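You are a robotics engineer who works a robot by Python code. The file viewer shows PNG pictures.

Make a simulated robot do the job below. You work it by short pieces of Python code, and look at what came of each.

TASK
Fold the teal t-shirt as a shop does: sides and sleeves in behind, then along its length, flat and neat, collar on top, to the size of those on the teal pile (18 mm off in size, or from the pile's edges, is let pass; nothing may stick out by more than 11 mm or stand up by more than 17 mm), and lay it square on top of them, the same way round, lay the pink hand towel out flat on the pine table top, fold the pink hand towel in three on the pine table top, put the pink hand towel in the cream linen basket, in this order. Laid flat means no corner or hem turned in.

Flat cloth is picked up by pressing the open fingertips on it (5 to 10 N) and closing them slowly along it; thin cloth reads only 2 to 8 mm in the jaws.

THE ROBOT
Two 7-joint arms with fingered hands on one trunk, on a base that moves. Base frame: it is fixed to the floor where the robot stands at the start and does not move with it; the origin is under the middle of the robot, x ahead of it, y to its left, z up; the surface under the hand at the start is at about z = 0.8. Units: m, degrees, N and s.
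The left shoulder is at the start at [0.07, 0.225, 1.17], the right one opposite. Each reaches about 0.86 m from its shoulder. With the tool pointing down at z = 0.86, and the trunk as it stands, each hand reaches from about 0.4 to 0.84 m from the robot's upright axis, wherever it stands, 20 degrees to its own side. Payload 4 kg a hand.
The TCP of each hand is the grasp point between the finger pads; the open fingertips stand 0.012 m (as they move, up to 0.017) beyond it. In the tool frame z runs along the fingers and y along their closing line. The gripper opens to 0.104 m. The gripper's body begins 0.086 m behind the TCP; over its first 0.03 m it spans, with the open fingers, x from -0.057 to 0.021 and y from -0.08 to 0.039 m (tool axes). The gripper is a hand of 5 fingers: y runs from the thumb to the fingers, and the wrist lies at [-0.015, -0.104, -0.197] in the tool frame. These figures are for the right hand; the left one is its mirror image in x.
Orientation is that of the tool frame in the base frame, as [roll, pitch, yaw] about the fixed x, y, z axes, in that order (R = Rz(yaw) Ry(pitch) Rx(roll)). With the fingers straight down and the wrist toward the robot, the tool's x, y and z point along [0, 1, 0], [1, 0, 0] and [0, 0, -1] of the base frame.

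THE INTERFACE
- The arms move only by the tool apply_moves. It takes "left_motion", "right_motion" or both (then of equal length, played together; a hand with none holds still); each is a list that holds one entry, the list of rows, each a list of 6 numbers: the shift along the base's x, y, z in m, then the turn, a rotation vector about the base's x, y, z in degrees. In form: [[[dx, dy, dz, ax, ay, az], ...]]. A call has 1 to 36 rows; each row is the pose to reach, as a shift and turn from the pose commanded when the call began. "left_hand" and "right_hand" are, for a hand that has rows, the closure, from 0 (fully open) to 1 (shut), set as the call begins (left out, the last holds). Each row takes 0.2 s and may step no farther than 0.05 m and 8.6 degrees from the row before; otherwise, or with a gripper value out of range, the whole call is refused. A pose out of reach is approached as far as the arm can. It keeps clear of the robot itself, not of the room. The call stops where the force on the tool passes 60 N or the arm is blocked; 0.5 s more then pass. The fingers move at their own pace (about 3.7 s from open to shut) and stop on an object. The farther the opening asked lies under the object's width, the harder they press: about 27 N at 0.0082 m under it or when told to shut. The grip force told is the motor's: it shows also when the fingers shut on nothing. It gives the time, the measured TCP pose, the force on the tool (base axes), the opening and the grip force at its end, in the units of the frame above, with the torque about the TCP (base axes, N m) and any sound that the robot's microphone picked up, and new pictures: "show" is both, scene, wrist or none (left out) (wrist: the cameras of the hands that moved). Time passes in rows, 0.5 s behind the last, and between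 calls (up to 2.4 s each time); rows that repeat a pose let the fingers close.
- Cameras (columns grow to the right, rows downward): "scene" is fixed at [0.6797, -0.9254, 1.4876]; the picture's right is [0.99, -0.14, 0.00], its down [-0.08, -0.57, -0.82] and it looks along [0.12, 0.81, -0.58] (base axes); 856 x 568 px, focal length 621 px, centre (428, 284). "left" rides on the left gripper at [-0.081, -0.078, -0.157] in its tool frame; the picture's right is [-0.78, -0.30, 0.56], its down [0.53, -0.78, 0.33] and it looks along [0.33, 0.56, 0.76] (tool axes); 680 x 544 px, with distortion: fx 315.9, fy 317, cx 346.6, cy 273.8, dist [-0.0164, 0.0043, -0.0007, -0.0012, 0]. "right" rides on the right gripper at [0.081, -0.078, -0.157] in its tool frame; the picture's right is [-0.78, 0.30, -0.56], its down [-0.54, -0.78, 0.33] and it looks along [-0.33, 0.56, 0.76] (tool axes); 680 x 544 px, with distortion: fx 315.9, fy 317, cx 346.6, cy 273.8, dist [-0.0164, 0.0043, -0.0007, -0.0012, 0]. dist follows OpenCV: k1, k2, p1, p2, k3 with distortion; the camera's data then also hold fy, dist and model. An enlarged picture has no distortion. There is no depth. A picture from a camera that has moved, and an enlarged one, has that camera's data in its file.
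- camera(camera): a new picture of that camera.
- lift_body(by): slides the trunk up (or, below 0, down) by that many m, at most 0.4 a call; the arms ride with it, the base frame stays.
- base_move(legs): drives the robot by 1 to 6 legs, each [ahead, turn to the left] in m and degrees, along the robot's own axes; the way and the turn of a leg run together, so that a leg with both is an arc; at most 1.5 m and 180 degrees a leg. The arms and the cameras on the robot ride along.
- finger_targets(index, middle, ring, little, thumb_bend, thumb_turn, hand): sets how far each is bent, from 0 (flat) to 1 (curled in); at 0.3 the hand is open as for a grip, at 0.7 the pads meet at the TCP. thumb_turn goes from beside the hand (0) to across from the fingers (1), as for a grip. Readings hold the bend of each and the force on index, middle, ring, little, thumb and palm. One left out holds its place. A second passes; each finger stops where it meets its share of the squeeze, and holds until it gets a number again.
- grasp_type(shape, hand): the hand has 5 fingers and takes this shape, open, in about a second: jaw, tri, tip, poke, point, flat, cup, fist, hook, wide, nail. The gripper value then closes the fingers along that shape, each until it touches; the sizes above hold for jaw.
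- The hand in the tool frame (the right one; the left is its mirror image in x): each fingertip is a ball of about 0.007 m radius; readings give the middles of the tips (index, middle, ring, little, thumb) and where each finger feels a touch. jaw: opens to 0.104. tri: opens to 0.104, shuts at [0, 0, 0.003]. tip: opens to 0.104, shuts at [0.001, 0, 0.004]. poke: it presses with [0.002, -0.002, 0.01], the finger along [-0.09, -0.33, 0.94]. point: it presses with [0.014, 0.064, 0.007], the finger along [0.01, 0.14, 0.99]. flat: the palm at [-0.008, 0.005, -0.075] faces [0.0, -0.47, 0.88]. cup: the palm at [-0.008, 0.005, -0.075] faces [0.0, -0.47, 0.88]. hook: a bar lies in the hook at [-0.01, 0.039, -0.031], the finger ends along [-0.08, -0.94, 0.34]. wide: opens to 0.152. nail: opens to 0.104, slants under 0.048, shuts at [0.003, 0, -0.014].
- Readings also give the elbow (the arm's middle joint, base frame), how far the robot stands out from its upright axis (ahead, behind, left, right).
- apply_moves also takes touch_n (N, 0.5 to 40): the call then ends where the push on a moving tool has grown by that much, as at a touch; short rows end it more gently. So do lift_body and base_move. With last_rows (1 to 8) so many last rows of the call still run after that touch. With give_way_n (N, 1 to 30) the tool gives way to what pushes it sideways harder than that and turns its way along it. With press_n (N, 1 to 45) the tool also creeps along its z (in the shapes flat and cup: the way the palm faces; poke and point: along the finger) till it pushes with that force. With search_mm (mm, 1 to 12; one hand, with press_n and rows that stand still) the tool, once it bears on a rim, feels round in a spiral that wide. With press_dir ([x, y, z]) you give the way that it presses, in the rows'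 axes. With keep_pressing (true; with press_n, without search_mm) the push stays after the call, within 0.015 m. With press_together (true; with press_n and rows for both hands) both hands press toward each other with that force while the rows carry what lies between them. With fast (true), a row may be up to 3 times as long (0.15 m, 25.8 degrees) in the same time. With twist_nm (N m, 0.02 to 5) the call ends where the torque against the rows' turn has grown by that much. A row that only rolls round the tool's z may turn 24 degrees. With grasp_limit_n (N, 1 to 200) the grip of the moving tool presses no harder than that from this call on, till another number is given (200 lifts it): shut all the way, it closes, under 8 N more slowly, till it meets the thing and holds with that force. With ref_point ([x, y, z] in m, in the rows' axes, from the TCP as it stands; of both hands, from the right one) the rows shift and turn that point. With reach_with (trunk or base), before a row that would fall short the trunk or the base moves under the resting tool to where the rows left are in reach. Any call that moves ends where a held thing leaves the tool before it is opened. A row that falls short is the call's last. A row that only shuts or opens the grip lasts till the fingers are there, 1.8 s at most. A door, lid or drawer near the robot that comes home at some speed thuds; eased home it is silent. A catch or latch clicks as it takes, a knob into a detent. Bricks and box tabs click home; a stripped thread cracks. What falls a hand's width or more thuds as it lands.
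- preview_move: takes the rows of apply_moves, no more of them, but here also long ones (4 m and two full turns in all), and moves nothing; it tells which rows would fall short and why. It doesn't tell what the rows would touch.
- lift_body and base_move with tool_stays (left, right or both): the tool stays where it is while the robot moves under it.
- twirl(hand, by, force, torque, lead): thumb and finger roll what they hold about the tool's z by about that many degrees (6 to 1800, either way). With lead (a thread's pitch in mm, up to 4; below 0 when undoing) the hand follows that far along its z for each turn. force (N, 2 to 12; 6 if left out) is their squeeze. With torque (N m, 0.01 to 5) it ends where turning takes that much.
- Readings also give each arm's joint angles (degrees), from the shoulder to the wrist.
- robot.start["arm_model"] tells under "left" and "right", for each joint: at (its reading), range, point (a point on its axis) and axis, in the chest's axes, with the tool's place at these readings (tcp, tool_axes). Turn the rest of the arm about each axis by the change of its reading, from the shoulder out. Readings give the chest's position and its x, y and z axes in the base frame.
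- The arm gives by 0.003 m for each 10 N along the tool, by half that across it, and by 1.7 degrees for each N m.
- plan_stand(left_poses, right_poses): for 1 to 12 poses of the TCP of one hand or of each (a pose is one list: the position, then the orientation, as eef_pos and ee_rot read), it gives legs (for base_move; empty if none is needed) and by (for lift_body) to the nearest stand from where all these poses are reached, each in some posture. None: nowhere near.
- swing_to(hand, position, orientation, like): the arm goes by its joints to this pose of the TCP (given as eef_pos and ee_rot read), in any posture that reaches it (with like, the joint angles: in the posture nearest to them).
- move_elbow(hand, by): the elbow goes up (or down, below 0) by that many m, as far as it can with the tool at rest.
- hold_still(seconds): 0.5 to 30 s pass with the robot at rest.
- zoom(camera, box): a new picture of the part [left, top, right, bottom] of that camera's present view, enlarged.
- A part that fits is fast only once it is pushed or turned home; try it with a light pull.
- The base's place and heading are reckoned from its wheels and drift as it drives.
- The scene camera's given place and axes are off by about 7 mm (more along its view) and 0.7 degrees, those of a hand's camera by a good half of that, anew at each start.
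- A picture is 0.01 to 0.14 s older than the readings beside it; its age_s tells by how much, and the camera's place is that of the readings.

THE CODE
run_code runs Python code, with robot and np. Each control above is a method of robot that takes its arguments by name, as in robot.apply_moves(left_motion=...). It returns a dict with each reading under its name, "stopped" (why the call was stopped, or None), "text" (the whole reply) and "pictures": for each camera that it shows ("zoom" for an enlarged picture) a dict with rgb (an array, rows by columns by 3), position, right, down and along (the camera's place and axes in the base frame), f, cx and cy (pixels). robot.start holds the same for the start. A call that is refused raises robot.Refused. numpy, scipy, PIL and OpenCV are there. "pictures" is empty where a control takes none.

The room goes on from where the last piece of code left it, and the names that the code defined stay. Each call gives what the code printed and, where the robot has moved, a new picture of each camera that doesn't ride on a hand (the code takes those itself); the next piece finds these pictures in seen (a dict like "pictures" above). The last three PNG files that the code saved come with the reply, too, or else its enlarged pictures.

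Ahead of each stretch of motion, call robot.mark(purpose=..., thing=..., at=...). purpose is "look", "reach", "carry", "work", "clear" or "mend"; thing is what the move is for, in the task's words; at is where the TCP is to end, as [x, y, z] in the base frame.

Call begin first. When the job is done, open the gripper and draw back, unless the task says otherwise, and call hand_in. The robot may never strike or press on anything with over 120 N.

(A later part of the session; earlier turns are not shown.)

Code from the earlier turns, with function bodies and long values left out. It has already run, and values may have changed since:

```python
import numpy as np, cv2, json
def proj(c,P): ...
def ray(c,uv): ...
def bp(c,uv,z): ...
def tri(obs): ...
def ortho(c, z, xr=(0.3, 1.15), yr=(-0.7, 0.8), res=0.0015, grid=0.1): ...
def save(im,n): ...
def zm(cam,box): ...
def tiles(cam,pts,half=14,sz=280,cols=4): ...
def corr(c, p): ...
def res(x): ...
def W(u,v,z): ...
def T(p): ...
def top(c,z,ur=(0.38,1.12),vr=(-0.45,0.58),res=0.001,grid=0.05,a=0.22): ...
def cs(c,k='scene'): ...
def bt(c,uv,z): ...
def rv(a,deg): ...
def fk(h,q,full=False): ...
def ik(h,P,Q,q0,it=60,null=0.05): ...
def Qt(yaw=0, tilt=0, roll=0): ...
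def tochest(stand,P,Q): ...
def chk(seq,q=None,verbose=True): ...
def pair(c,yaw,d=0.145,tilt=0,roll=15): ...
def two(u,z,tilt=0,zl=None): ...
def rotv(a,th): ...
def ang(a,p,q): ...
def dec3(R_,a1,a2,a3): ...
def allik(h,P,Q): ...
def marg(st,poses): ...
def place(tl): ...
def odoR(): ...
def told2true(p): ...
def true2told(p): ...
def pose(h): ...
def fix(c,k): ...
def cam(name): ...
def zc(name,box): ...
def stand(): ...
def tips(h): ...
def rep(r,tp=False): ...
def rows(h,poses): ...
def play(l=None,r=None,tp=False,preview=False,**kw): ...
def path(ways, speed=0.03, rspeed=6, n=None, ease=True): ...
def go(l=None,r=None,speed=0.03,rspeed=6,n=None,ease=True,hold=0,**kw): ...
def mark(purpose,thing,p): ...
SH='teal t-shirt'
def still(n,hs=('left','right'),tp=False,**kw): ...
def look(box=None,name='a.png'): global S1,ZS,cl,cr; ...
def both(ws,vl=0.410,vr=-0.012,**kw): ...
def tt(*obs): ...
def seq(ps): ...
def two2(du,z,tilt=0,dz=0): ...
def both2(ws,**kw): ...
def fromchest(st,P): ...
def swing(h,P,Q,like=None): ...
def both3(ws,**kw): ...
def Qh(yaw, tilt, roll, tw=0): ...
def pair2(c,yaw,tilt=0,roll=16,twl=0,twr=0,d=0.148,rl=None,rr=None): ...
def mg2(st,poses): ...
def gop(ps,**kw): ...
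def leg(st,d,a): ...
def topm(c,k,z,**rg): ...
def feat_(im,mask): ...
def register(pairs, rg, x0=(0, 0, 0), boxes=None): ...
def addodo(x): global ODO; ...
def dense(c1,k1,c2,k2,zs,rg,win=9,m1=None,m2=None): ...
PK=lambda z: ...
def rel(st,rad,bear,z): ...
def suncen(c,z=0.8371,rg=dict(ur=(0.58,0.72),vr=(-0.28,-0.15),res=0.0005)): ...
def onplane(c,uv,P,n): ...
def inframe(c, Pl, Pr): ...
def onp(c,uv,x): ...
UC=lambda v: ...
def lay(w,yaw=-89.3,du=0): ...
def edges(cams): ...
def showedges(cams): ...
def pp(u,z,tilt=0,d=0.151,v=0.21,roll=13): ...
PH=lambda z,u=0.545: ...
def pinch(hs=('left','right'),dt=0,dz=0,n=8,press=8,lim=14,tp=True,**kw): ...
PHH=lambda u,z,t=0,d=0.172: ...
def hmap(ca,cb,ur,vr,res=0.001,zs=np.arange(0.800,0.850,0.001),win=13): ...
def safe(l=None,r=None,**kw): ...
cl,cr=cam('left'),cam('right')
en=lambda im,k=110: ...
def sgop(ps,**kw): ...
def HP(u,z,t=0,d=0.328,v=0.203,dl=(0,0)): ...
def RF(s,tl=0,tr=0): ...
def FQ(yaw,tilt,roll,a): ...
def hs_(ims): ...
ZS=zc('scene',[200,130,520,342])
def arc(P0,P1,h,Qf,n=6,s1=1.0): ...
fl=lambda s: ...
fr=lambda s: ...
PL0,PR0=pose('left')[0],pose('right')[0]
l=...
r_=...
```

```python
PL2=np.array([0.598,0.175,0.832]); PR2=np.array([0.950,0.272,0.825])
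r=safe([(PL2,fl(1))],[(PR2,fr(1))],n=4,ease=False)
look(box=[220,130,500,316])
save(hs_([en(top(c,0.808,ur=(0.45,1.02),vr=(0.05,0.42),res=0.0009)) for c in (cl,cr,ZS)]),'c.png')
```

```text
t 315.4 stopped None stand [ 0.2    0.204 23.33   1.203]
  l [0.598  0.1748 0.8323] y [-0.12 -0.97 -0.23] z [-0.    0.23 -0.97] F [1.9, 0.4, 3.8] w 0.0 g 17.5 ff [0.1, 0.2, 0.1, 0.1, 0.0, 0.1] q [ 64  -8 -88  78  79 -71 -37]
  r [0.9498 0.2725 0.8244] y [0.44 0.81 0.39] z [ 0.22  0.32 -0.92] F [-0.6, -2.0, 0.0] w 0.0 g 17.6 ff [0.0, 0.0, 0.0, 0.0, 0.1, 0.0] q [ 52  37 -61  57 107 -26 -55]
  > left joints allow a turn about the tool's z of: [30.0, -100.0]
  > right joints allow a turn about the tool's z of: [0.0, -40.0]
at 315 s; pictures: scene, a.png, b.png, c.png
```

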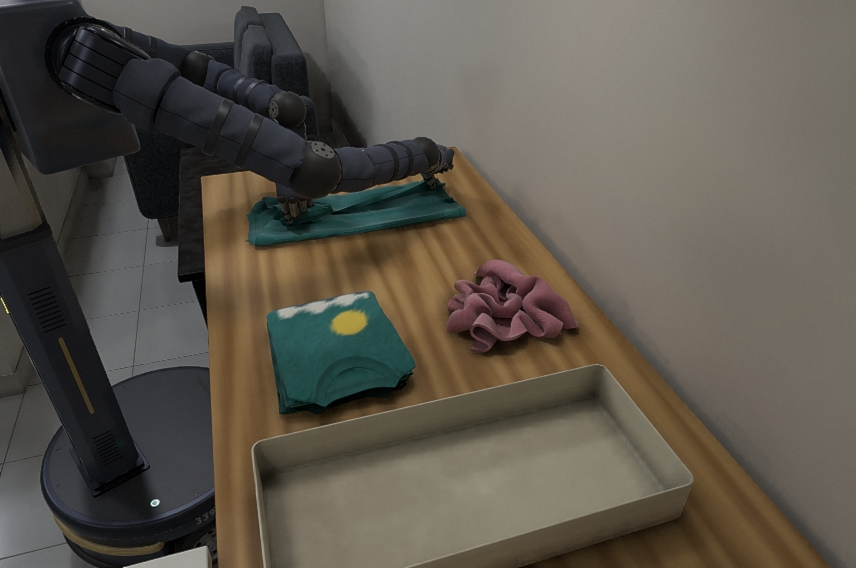

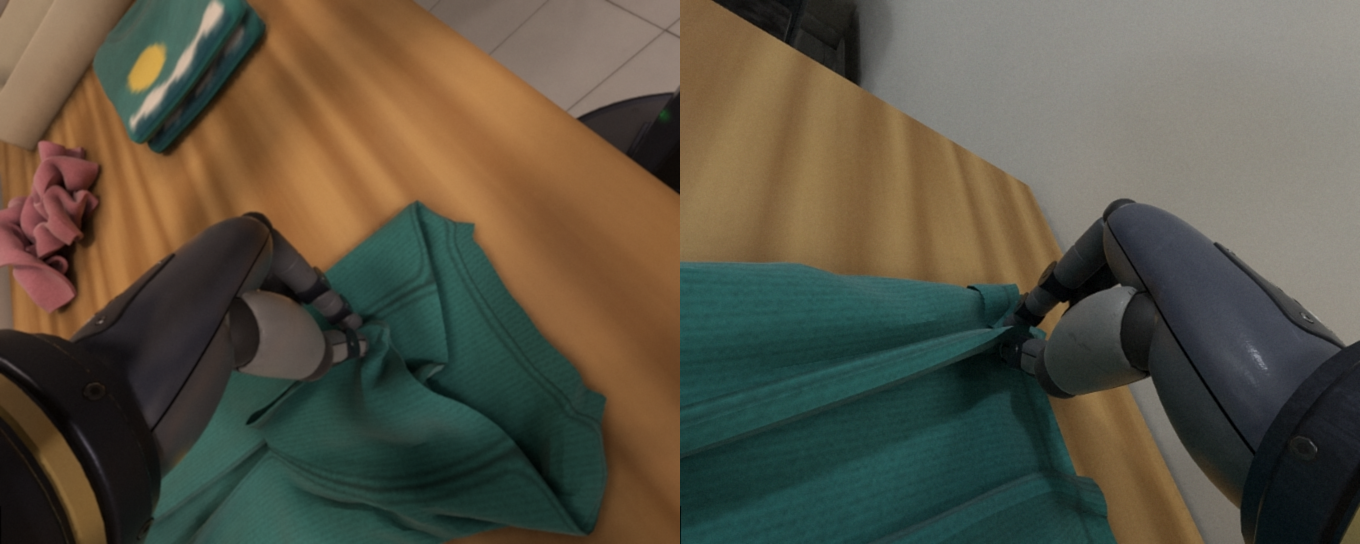

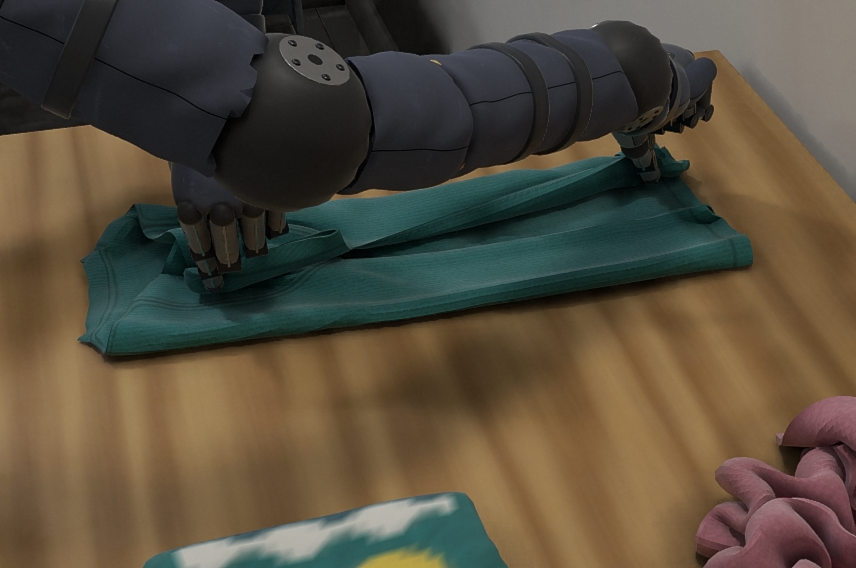

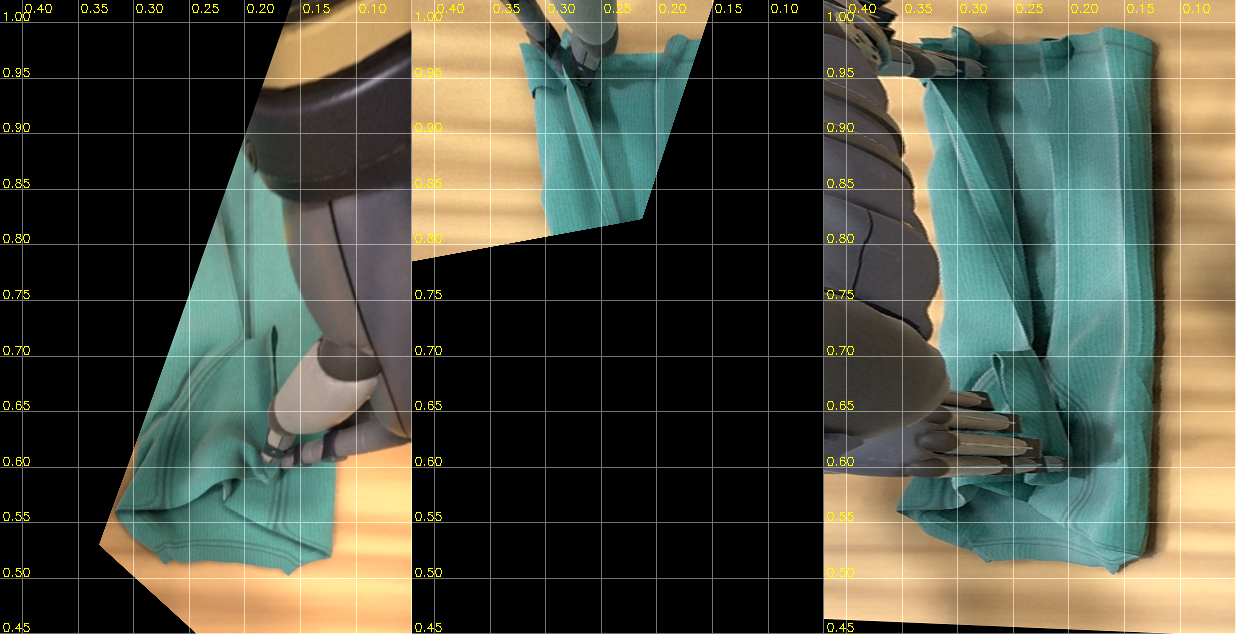

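```python
mark('mend',SH,[0.635,0.158,0.84])
fl2=lambda y,a: FQ(y,2,0,a)
l=[(np.array([0.615,0.205,0.862]),fl2(-90,12)),(np.array([0.630,0.25,0.878]),fl2(-80,9))]
r_=[(np.array([0.950,0.280,0.838]),fr(0.9)),(np.array([0.950,0.292,0.846]),fr(0.75))]
r=safe(l,r_,speed=0.02)
l=[(np.array([0.635,0.205,0.872]),fl2(-70,12)),(np.array([0.637,0.168,0.843]),fl2(-62,15))]
r_=[(np.array([0.952,0.277,0.842]),fr(0.9)),(np.array([0.952,0.264,0.830]),fr(1))]
r=safe(l,r_,speed=0.018)
look(box=[220,130,500,316])
save(hs_([en(top(c,0.808,ur=(0.45,1.02),vr=(0.05,0.42),res=0.0009)) for c in (cl,cr,ZS)]),'c.png')
```

```text
t 317.2 stopped None stand [ 0.2    0.204 23.33   1.203]
  l [0.63   0.2508 0.8779] y [ 0.17 -0.98 -0.12] z [ 0.    0.12 -0.99] F [2.6, -0.6, 0.9] w 0.0 g 17.2 ff [0.1, 0.0, 0.0, 0.1, 0.0, 0.0] q [ 66   7 -82  90  77 -67 -26]
  r [0.9499 0.2921 0.8458] y [0.44 0.85 0.29] z [ 0.22  0.21 -0.95] F [0.5, -0.6, 0.6] w 0.0 g 18.3 ff [0.1, 0.0, 0.1, 0.0, 0.0, 0.0] q [ 62  38 -75  61  94 -25 -33]
  > left joints allow a turn about the tool's z of: [80.0, -110.0]
  > right joints allow a turn about the tool's z of: [0.0, -40.0]
t 319.2 stopped None stand [ 0.2    0.204 23.33   1.203]
  l [0.6364 0.1678 0.8429] y [ 0.47 -0.86 -0.2 ] z [ 0.02  0.23 -0.97] F [0.4, 1.1, 2.7] w 0.0 g 18.0 ff [0.1, 0.0, 0.0, 0.1, 0.0, 0.0] q [ 63  -7 -89  85  54 -67   5]
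  r [0.9518 0.2635 0.8302] y [0.44 0.81 0.39] z [ 0.22  0.32 -0.92] F [-0.9, -0.5, -0.3] w 0.0 g 18.1 ff [0.1, 0.1, 0.0, 0.0, 0.1, 0.1] q [ 53  39 -62  58 109 -26 -54]
  > left joints allow a turn about the tool's z of: [50.0, -60.0]
  > right joints allow a turn about the tool's z of: [0.0, -40.0]
at 320 s; pictures: scene, a.png, b.png, c.png
```

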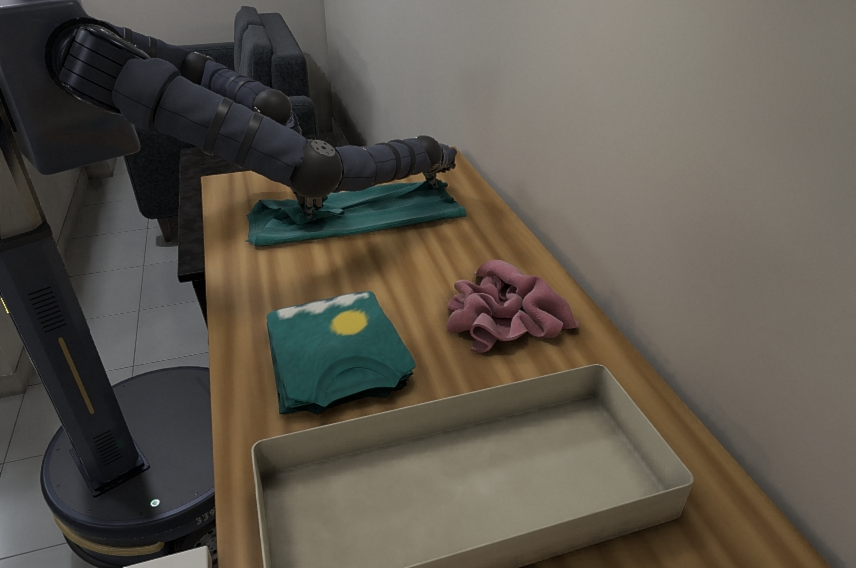

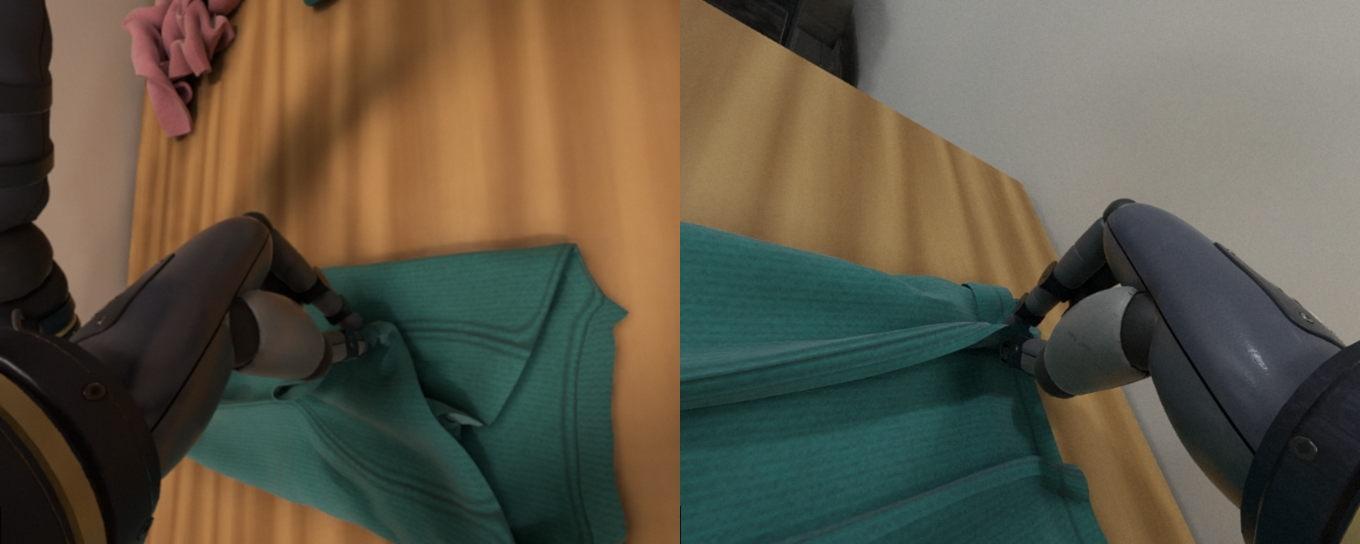

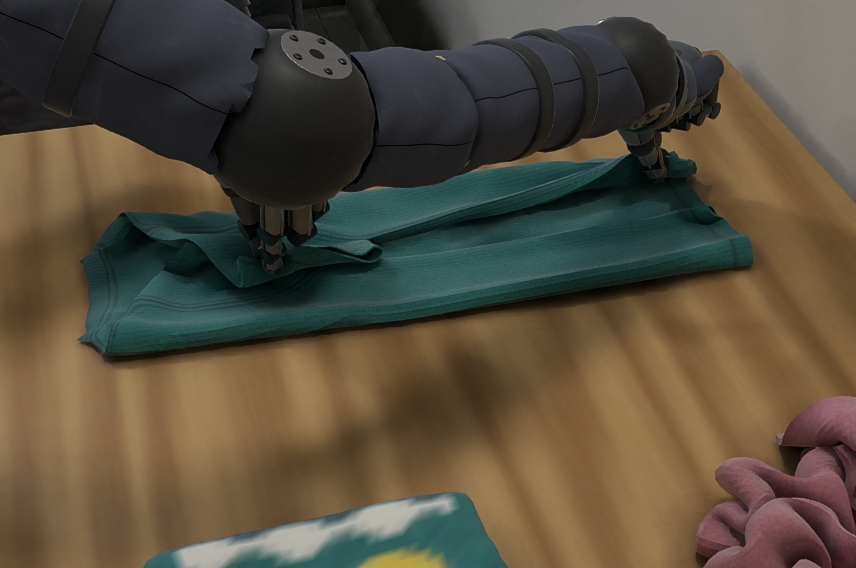

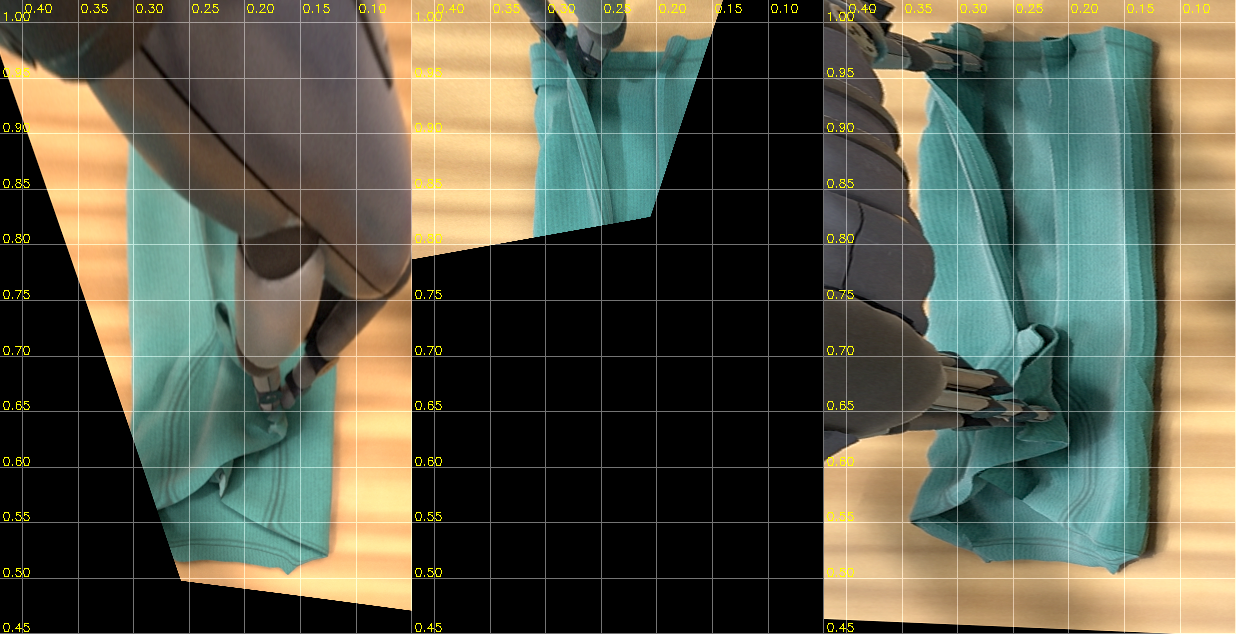

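```python
PL2=np.array([0.637,0.167,0.832]); PR2=np.array([0.952,0.264,0.825]); QL=fl2(-62,15); QR=fr(1)
mark('clear',SH,[0.72,0.27,0.96])
r=safe([(PL2,QL)],[(PR2,QR)],n=2,ease=False)
r=safe([(PL2+[0.002,-0.006,0.006],QL)],[(PR2+[0,-0.005,0.006],QR)],n=5,ease=False,left_hand=0.64,right_hand=0.64)
r=safe([(PL2+[0.004,-0.018,0.035],QL),(np.array([0.66,0.24,0.93]),FQ(-45,0,0,5)),(np.array([0.70,0.34,0.97]),Qt(-30,0,0))],[(PR2+[0,-0.015,0.035],QR),(np.array([0.91,0.21,0.92]),FQ(50,0,8,10)),(np.array([0.86,0.15,0.97]),Qt(35,0,0))],speed=0.028)
look(box=[220,130,500,316])
save(hs_([en(top(c,0.808,ur=(0.45,1.02),vr=(0.05,0.42),res=0.0009)) for c in (cl,cr,ZS)]),'c.png')
```

```text
t 320.7 stopped None stand [ 0.2    0.204 23.33   1.203]
  l [0.6373 0.1662 0.8321] y [ 0.47 -0.86 -0.2 ] z [ 0.02  0.23 -0.97] F [1.4, 1.1, 2.8] w 0.0 g 18.2 ff [0.0, 0.0, 0.1, 0.1, 0.0, 0.0] q [ 62  -7 -90  84  54 -66   4]
  r [0.9527 0.2642 0.8252] y [0.44 0.81 0.39] z [ 0.23  0.32 -0.92] F [-0.7, 0.4, -0.1] w 0.0 g 17.9 ff [0.1, 0.0, 0.0, 0.0, 0.0, 0.0] q [ 52  38 -61  58 109 -26 -56]
  > left joints allow a turn about the tool's z of: [50.0, -60.0]
  > right joints allow a turn about the tool's z of: [0.0, -40.0]
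t 322.3 stopped None stand [ 0.2    0.204 23.33   1.203]
  l [0.6386 0.1612 0.8376] y [ 0.47 -0.86 -0.19] z [ 0.01  0.23 -0.97] F [3.2, 1.6, 1.7] w 0.0378 g 0.1 ff [0.1, 0.0, 0.0, 0.1, 0.0, 0.1] q [ 63  -8 -89  83  54 -66   4]
  r [0.952  0.2589 0.831 ] y [0.44 0.81 0.39] z [ 0.22  0.32 -0.92] F [-0.5, -1.3, -1.1] w 0.0375 g 0.1 ff [0.0, 0.0, 0.0, 0.0, 0.0, 0.0] q [ 52  40 -61  59 109 -26 -55]
  > left joints allow a turn about the tool's z of: [50.0, -60.0]
  > right joints allow a turn about the tool's z of: [0.0, -40.0]
t 325.2 stopped None stand [ 0.2    0.204 23.33   1.203]
  l [0.7003 0.3408 0.9703] y [ 0.87 -0.5   0.  ] z [-0. -0. -1.] F [2.6, 0.6, 0.5] w 0.0378 g 0.1 ff [0.0, 0.1, 0.0, 0.0, 0.1, 0.0] q [ 71  18 -73  99  59 -69  24]
  r [0.8594 0.1499 0.9704] y [0.82 0.57 0.  ] z [ 0.  0. -1.] F [-1.0, 0.3, -0.7] w 0.0375 g 0.0 ff [0.0, 0.1, 0.1, 0.0, 0.0, 0.1] q [ 78  65 -80 102  67 -56  30]
  > left joints allow a turn about the tool's z of: [130.0, -150.0]
  > right joints allow a turn about the tool's z of: [160.0, -170.0]
at 325 s; pictures: scene, a.png, b.png, c.png
```

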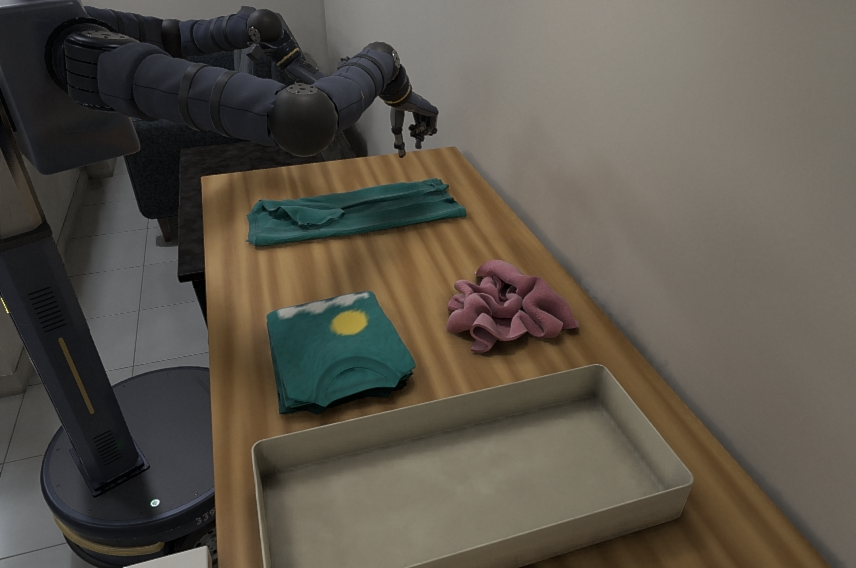

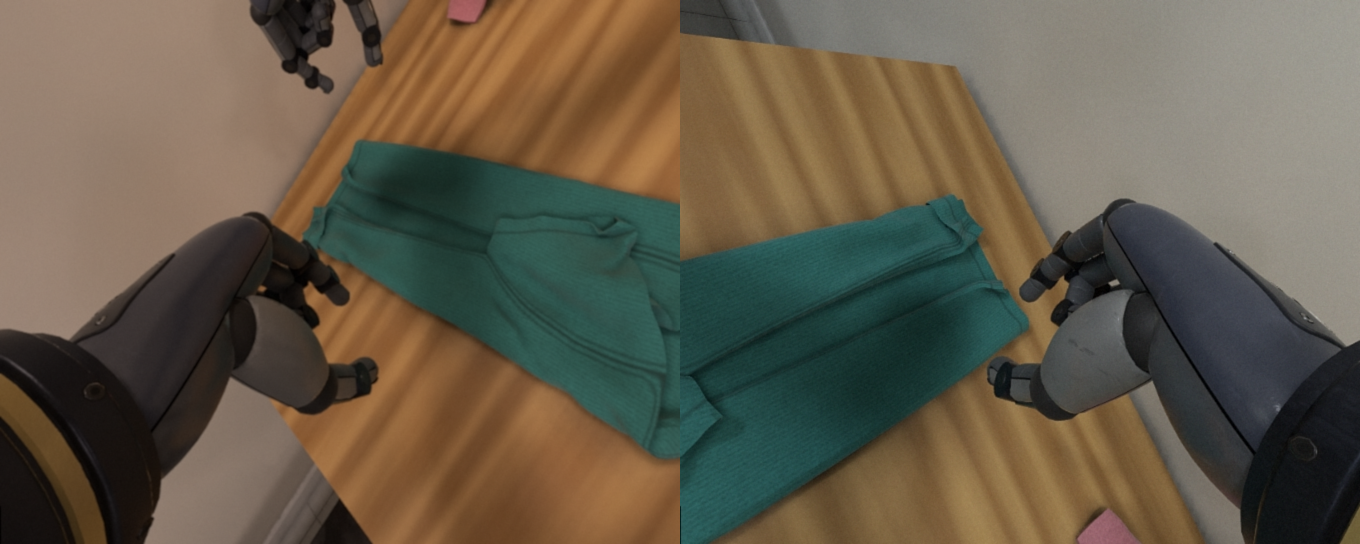

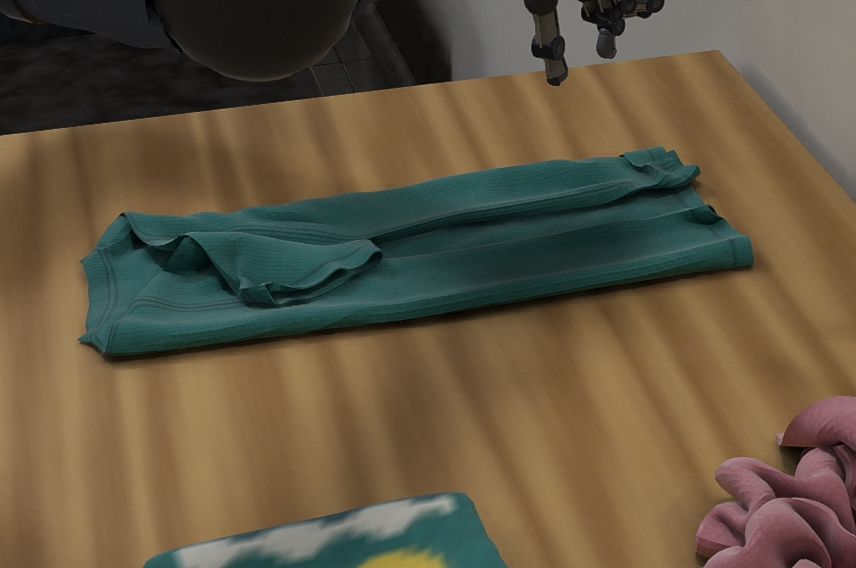

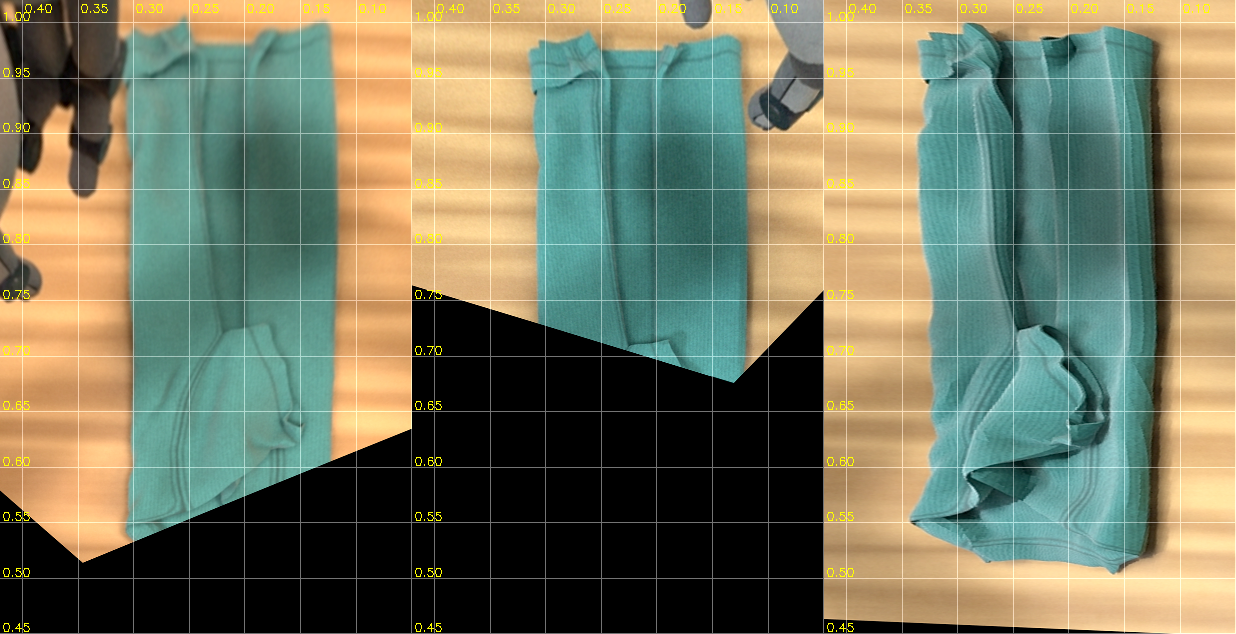

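```python
R1=zc('right',[230,180,390,350]); save(en(R1['rgb']),'a.png')
save(en(top(R1,0.81,ur=(0.90,1.02),vr=(0.10,0.34),res=0.0003,grid=0.02)),'b.png')
HF=lambda u,z,t=0,d=0.134,v=0.2155,ro=17: pair2([u,v,z],0,t,roll=ro,d=d)
for su in (0.2,0.222):
    print(su,[(cz,mg2((su,0.204,0,cz),HF(0.979,0.815,2))) for cz in (1.1,1.15,1.2)])
for su in (0.2,0.12,0.08,0.04):
    print(su,[((u,t),mg2((su,0.204,0,1.2),HF(u,z,t))) for u,z,t in ((0.85,0.92,10),(0.7,0.93,15),(0.6,0.88,20),(0.545,0.84,25),(0.535,0.82,3))])
def camgap(p):
    return np.linalg.norm((p['left'][0]+p['left'][1]@[-0.081,-0.078,-0.157])-(p['right'][0]+p['right'][1]@[0.081,-0.078,-0.157]))
print(camgap(HF(0.9,0.8)),camgap(PHH(0.9,0.8)),camgap(pp(0.9,0.8)))
```

```text
0.2 [(1.1, [27, 25]), (1.15, [20, 17]), (1.2, [6, 0])]
0.222 [(1.1, [38, 37]), (1.15, [33, 31]), (1.2, [24, 22])]
0.2 [((0.85, 10), [50, 51]), ((0.7, 15), [16, 17]), ((0.6, 20), [5, 6]), ((0.545, 25), [6, 8]), ((0.535, 3), [5, 7])]
0.12 [((0.85, 10), [50, 47]), ((0.7, 15), [31, 32]), ((0.6, 20), [16, 17]), ((0.545, 25), [14, 16]), ((0.535, 3), [16, 17])]
0.08 [((0.85, 10), [42, 40]), ((0.7, 15), [40, 41]), ((0.6, 20), [23, 24]), ((0.545, 25), [19, 21]), ((0.535, 3), [22, 23])]
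0.04 [((0.85, 10), [21, 19]), ((0.7, 15), [49, 50]), ((0.6, 20), [30, 31]), ((0.545, 25), [25, 27]), ((0.535, 3), [29, 30])]
0.07088334481692757 0.06698667179943835 0.06378668056876552
at 325 s; pictures: a.png, b.png
```

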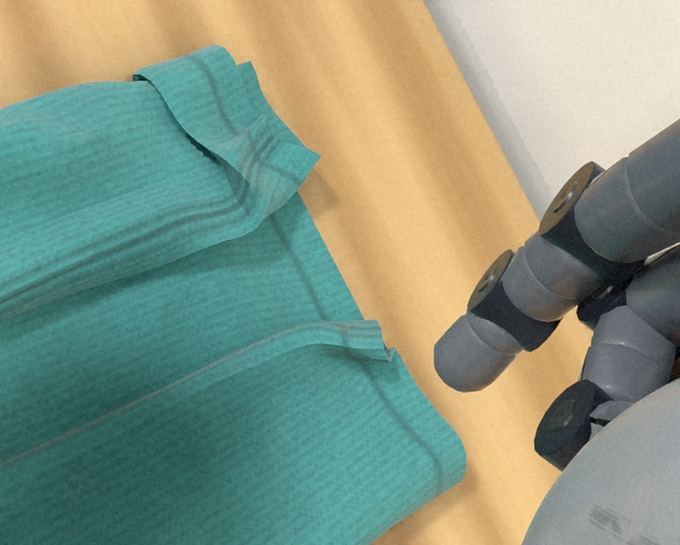

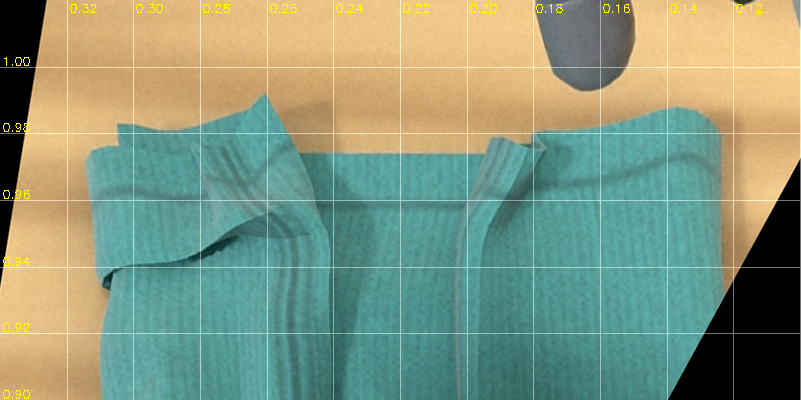

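```python
mark('reach',SH,[0.974,0.283,0.86])
r=rep(robot.base_move(legs=[[0.017,-23.6]],tool_stays='both'))
H0=HF(0.974,0.86,1.5)
r=safe([(np.array([0.86,0.31,0.93]),Qt(-10,1,12)),H0['left']],[(np.array([0.925,0.145,0.92]),Qt(12,1,-12)),H0['right']],speed=0.035,left_hand=0.62,right_hand=0.62,hold=1,tp=True)
L1=zc('left',[290,200,560,416]); R1=zc('right',[120,200,390,416]); save(hs_([en(L1['rgb']),en(R1['rgb'])]),'a.png')
save(hs_([en(top(c,0.81,ur=(0.90,1.02),vr=(0.10,0.34),res=0.0004,grid=0.02)) for c in (L1,R1)]),'b.png')
```

```text
t 329.3 stopped None stand [0.219 0.206 1.03  1.204]
  l [0.6976 0.3483 0.9702] y [ 0.87 -0.48  0.01] z [ 0. -0. -1.] F [0.4, -0.5, 1.0] w 0.0378 g 0.0 ff [0.0, 0.0, 0.0, 0.1, 0.0, 0.0] q [ 63  52 -66 124  55 -71  40]
  r [0.8597 0.1612 0.9701] y [0.81 0.58 0.  ] z [ 0. -0. -1.] F [-0.9, -0.4, -0.5] w 0.0375 g 0.1 ff [0.1, 0.1, 0.1, 0.0, 0.0, 0.0] q [ 82  28 -83  82  69 -57  22]
t 332.1 stopped None stand [0.219 0.206 1.03  1.204]
  l [0.974  0.2823 0.8604] y [1.   0.   0.03] z [ 0.03 -0.3  -0.95] F [1.3, 0.7, 2.3] w 0.0392 g 0.0 ff [0.0, 0.0, 0.0, 0.0, 0.1, 0.1] q [ 65  10 -63  42  52 -44  35]
    tips [[1.001, 0.2814, 0.8582], [0.9689, 0.3041, 0.9021], [0.9652, 0.3225, 0.9057], [0.965, 0.3359, 0.9091], [0.9461, 0.2822, 0.857]]
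  r [0.9734 0.1483 0.8602] y [1.   0.   0.03] z [ 0.02  0.29 -0.96] F [-0.8, -0.5, -0.1] w 0.0381 g 0.0 ff [0.0, 0.1, 0.0, 0.0, 0.1, 0.0] q [ 70  13 -79  45  60 -41  43]
    tips [[0.9996, 0.15, 0.8571], [0.9686, 0.1268, 0.9025], [0.9658, 0.108, 0.9054], [0.9645, 0.0956, 0.9086], [0.9448, 0.1487, 0.8561]]
  > left joints allow a turn about the tool's z of: [20.0, -40.0]
  > right joints allow a turn about the tool's z of: [50.0, -10.0]
at 332 s; pictures: scene, a.png, b.png
```

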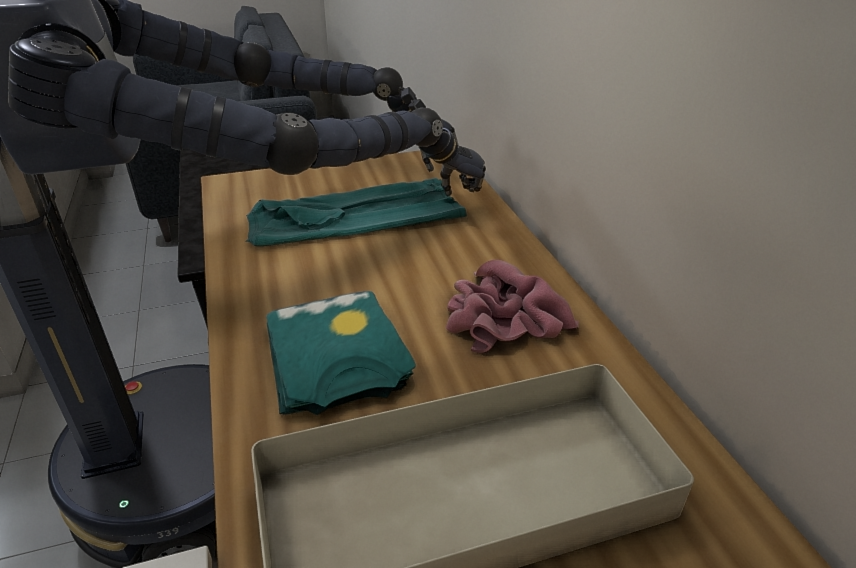

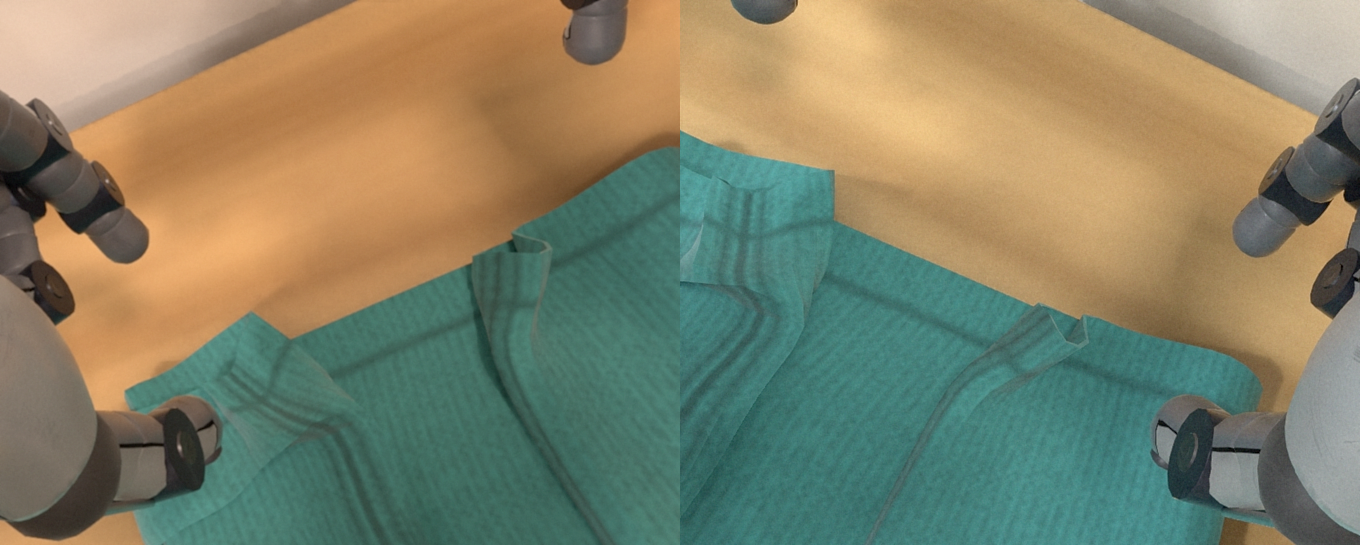

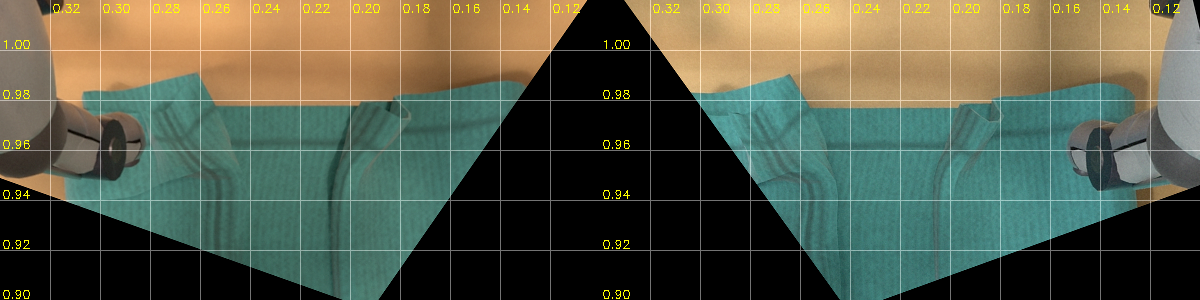

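```python
HF=lambda u,z,t=0,d=0.134,v=0.220,ro=17: pair2([u,v,z],0,t,roll=ro,d=d)
r=sgop([HF(0.976,0.835,-1),HF(0.976,0.8165,-2)],speed=0.014)
r=still(3,press_n=7,tp=True)
r=pinch(n=8,press=7,lim=16)
L1=zc('left',[290,200,560,416]); R1=zc('right',[120,200,390,416]); save(hs_([en(L1['rgb']),en(R1['rgb'])]),'a.png')
ZS=zc('scene',[380,150,500,230]); save(en(ZS['rgb']),'b.png')
```

```text
t 333.8 stopped None stand [0.219 0.206 1.03  1.204]
  l [0.9754 0.287  0.8166] y [ 1.    0.   -0.04] z [-0.03 -0.29 -0.96] F [0.2, 1.3, 2.8] w 0.0392 g 0.0 ff [0.0, 0.0, 0.0, 0.0, 0.0, 0.1] q [ 66   3 -60  25  58 -41  22]
  r [0.9765 0.1536 0.816 ] y [ 1.   -0.   -0.03] z [-0.03  0.3  -0.95] F [-1.4, -0.7, -1.2] w 0.0381 g 0.0 ff [0.0, 0.1, 0.1, 0.0, 0.0, 0.1] q [ 68   4 -75  27  68 -38  29]
  > left joints allow a turn about the tool's z of: [10.0, -20.0]
  > right joints allow a turn about the tool's z of: [20.0, -10.0]
t 334.9 stopped None stand [0.219 0.206 1.03  1.204]
  l [0.975  0.2866 0.8155] y [ 1.    0.   -0.03] z [-0.03 -0.29 -0.96] F [1.4, 1.5, 4.5] w 0.037 g 0.1 ff [0.1, 0.0, 0.0, 0.1, 0.1, 0.0] q [ 66   2 -60  23  58 -40  21]
    tips [[1.0017, 0.2857, 0.8116], [0.9724, 0.308, 0.8576], [0.9689, 0.3264, 0.8616], [0.9691, 0.3398, 0.8651], [0.9479, 0.2853, 0.8126]]
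  r [0.9766 0.1549 0.8132] y [ 1.   -0.   -0.03] z [-0.03  0.3  -0.95] F [-1.3, -2.3, 6.7] w 0.0389 g 0.1 ff [2.2, 0.0, 0.0, 0.0, 0.1, 0.0] q [ 68   3 -74  24  68 -37  27]
    tips [[1.0026, 0.1564, 0.8085], [0.9742, 0.1329, 0.8554], [0.9714, 0.1141, 0.8583], [0.9703, 0.1016, 0.8614], [0.9478, 0.1555, 0.8109]]
  > left joints allow a turn about the tool's z of: [10.0, -20.0]
  > right joints allow a turn about the tool's z of: [20.0, -10.0]
t 338.4 stopped None stand [0.219 0.206 1.03  1.204]
  l [0.9742 0.2857 0.8154] y [ 1.    0.   -0.03] z [-0.03 -0.29 -0.96] F [-0.1, 2.0, 6.5] w 0.0 g 16.0 ff [0.1, 0.0, 0.0, 0.0, 0.1, 0.0] q [ 66   2 -60  23  58 -40  21]
    tips [[0.9782, 0.2832, 0.8123], [0.9728, 0.3109, 0.868], [0.9708, 0.3285, 0.8711], [0.9707, 0.3405, 0.8714], [0.9646, 0.2836, 0.8121]]
  r [0.9754 0.1568 0.8135] y [ 1.   -0.   -0.03] z [-0.03  0.3  -0.95] F [-3.3, -0.1, 7.1] w 0.0 g 15.6 ff [0.0, 0.1, 0.0, 0.0, 0.0, 0.1] q [ 68   3 -74  24  68 -37  28]
    tips [[0.9748, 0.16, 0.8107], [0.9745, 0.1315, 0.8676], [0.9718, 0.1133, 0.8692], [0.9709, 0.1, 0.8701], [0.9614, 0.1595, 0.8115]]
  > left joints allow a turn about the tool's z of: [0.0, -20.0]
  > right joints allow a turn about the tool's z of: [20.0, 0.0]
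at 338 s; pictures: scene, a.png, b.png
```

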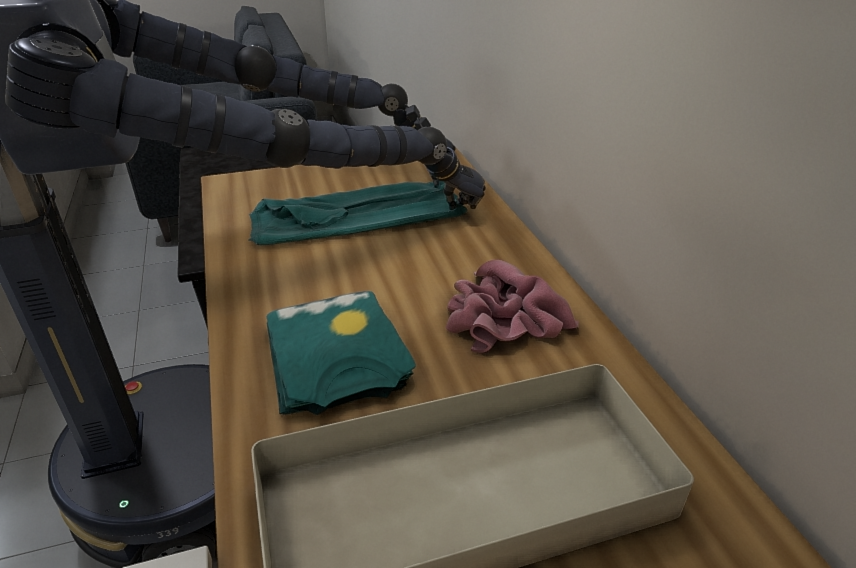

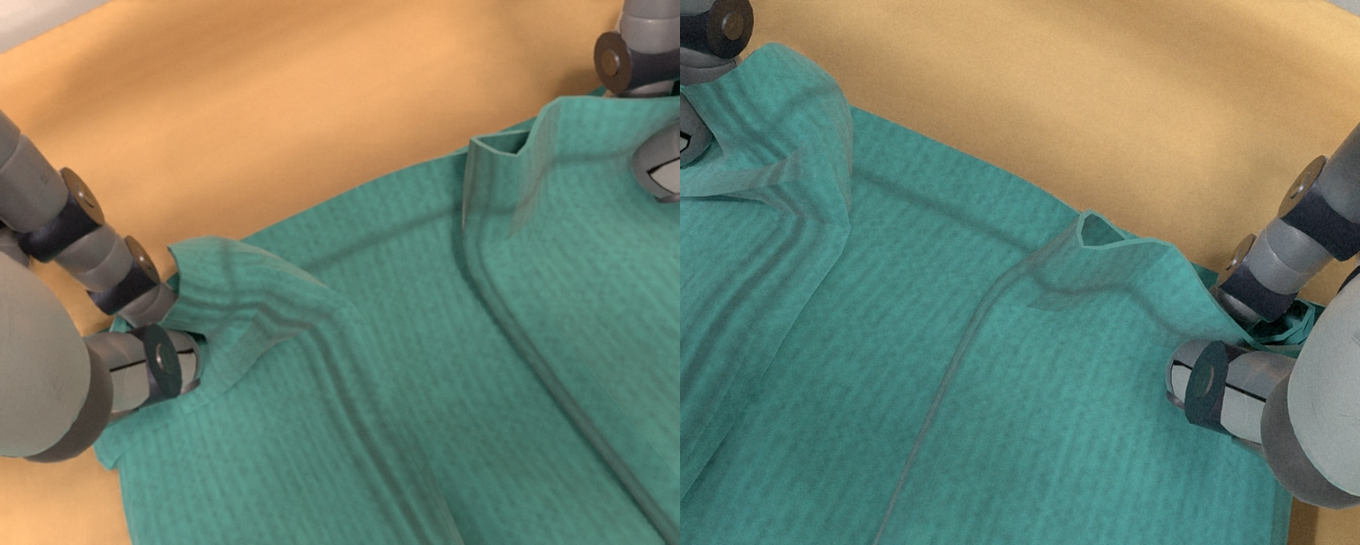

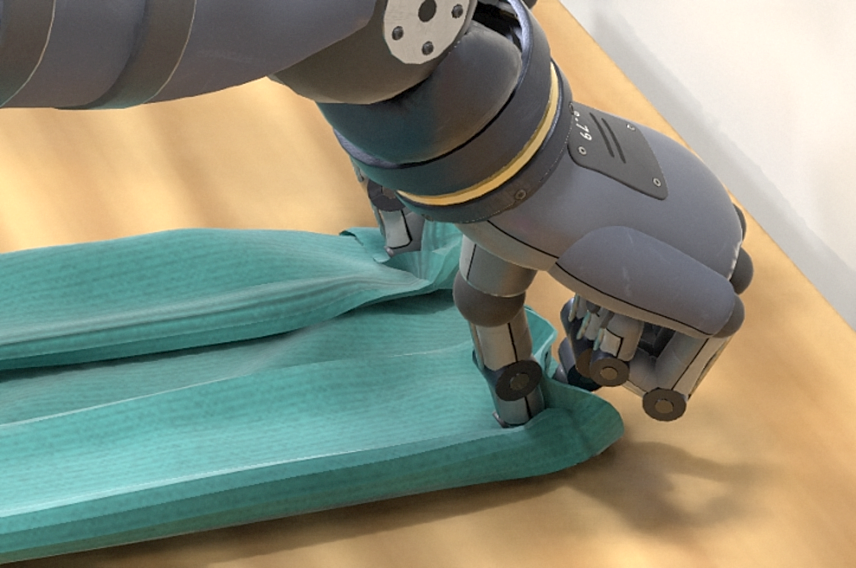

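```python
HF=lambda u,z,t=0,d=0.131,v=0.221,ro=17: pair2([u,v,z],0,t,roll=ro,d=d)
mark('work',SH,[0.55,0.286,0.84])
r=sgop([HF(0.972,0.832,-1),HF(0.945,0.875,4)],speed=0.016)
look(box=[220,130,520,330])
Z1=zc('scene',[380,140,500,220]); save(en(Z1['rgb']),'c.png')
```

```text
t 340.4 stopped None stand [0.219 0.206 1.03  1.204]
  l [0.9465 0.2857 0.8703] y [ 1.   -0.    0.07] z [ 0.06 -0.29 -0.95] F [1.6, 0.6, 1.8] w 0.0 g 16.2 ff [0.0, 0.0, 0.0, 0.0, 0.0, 0.0] q [ 61  17 -62  59  44 -48  44]
  r [0.9458 0.1546 0.8687] y [ 1.   -0.    0.07] z [ 0.07  0.28 -0.96] F [-0.4, -0.1, -0.2] w 0.0 g 15.7 ff [0.0, 0.0, 0.0, 0.0, 0.1, 0.1] q [ 68  19 -78  60  48 -44  57]
  > left joints allow a turn about the tool's z of: [50.0, -70.0]
  > right joints allow a turn about the tool's z of: [70.0, -20.0]
at 340 s; pictures: scene, a.png, b.png, c.png
```

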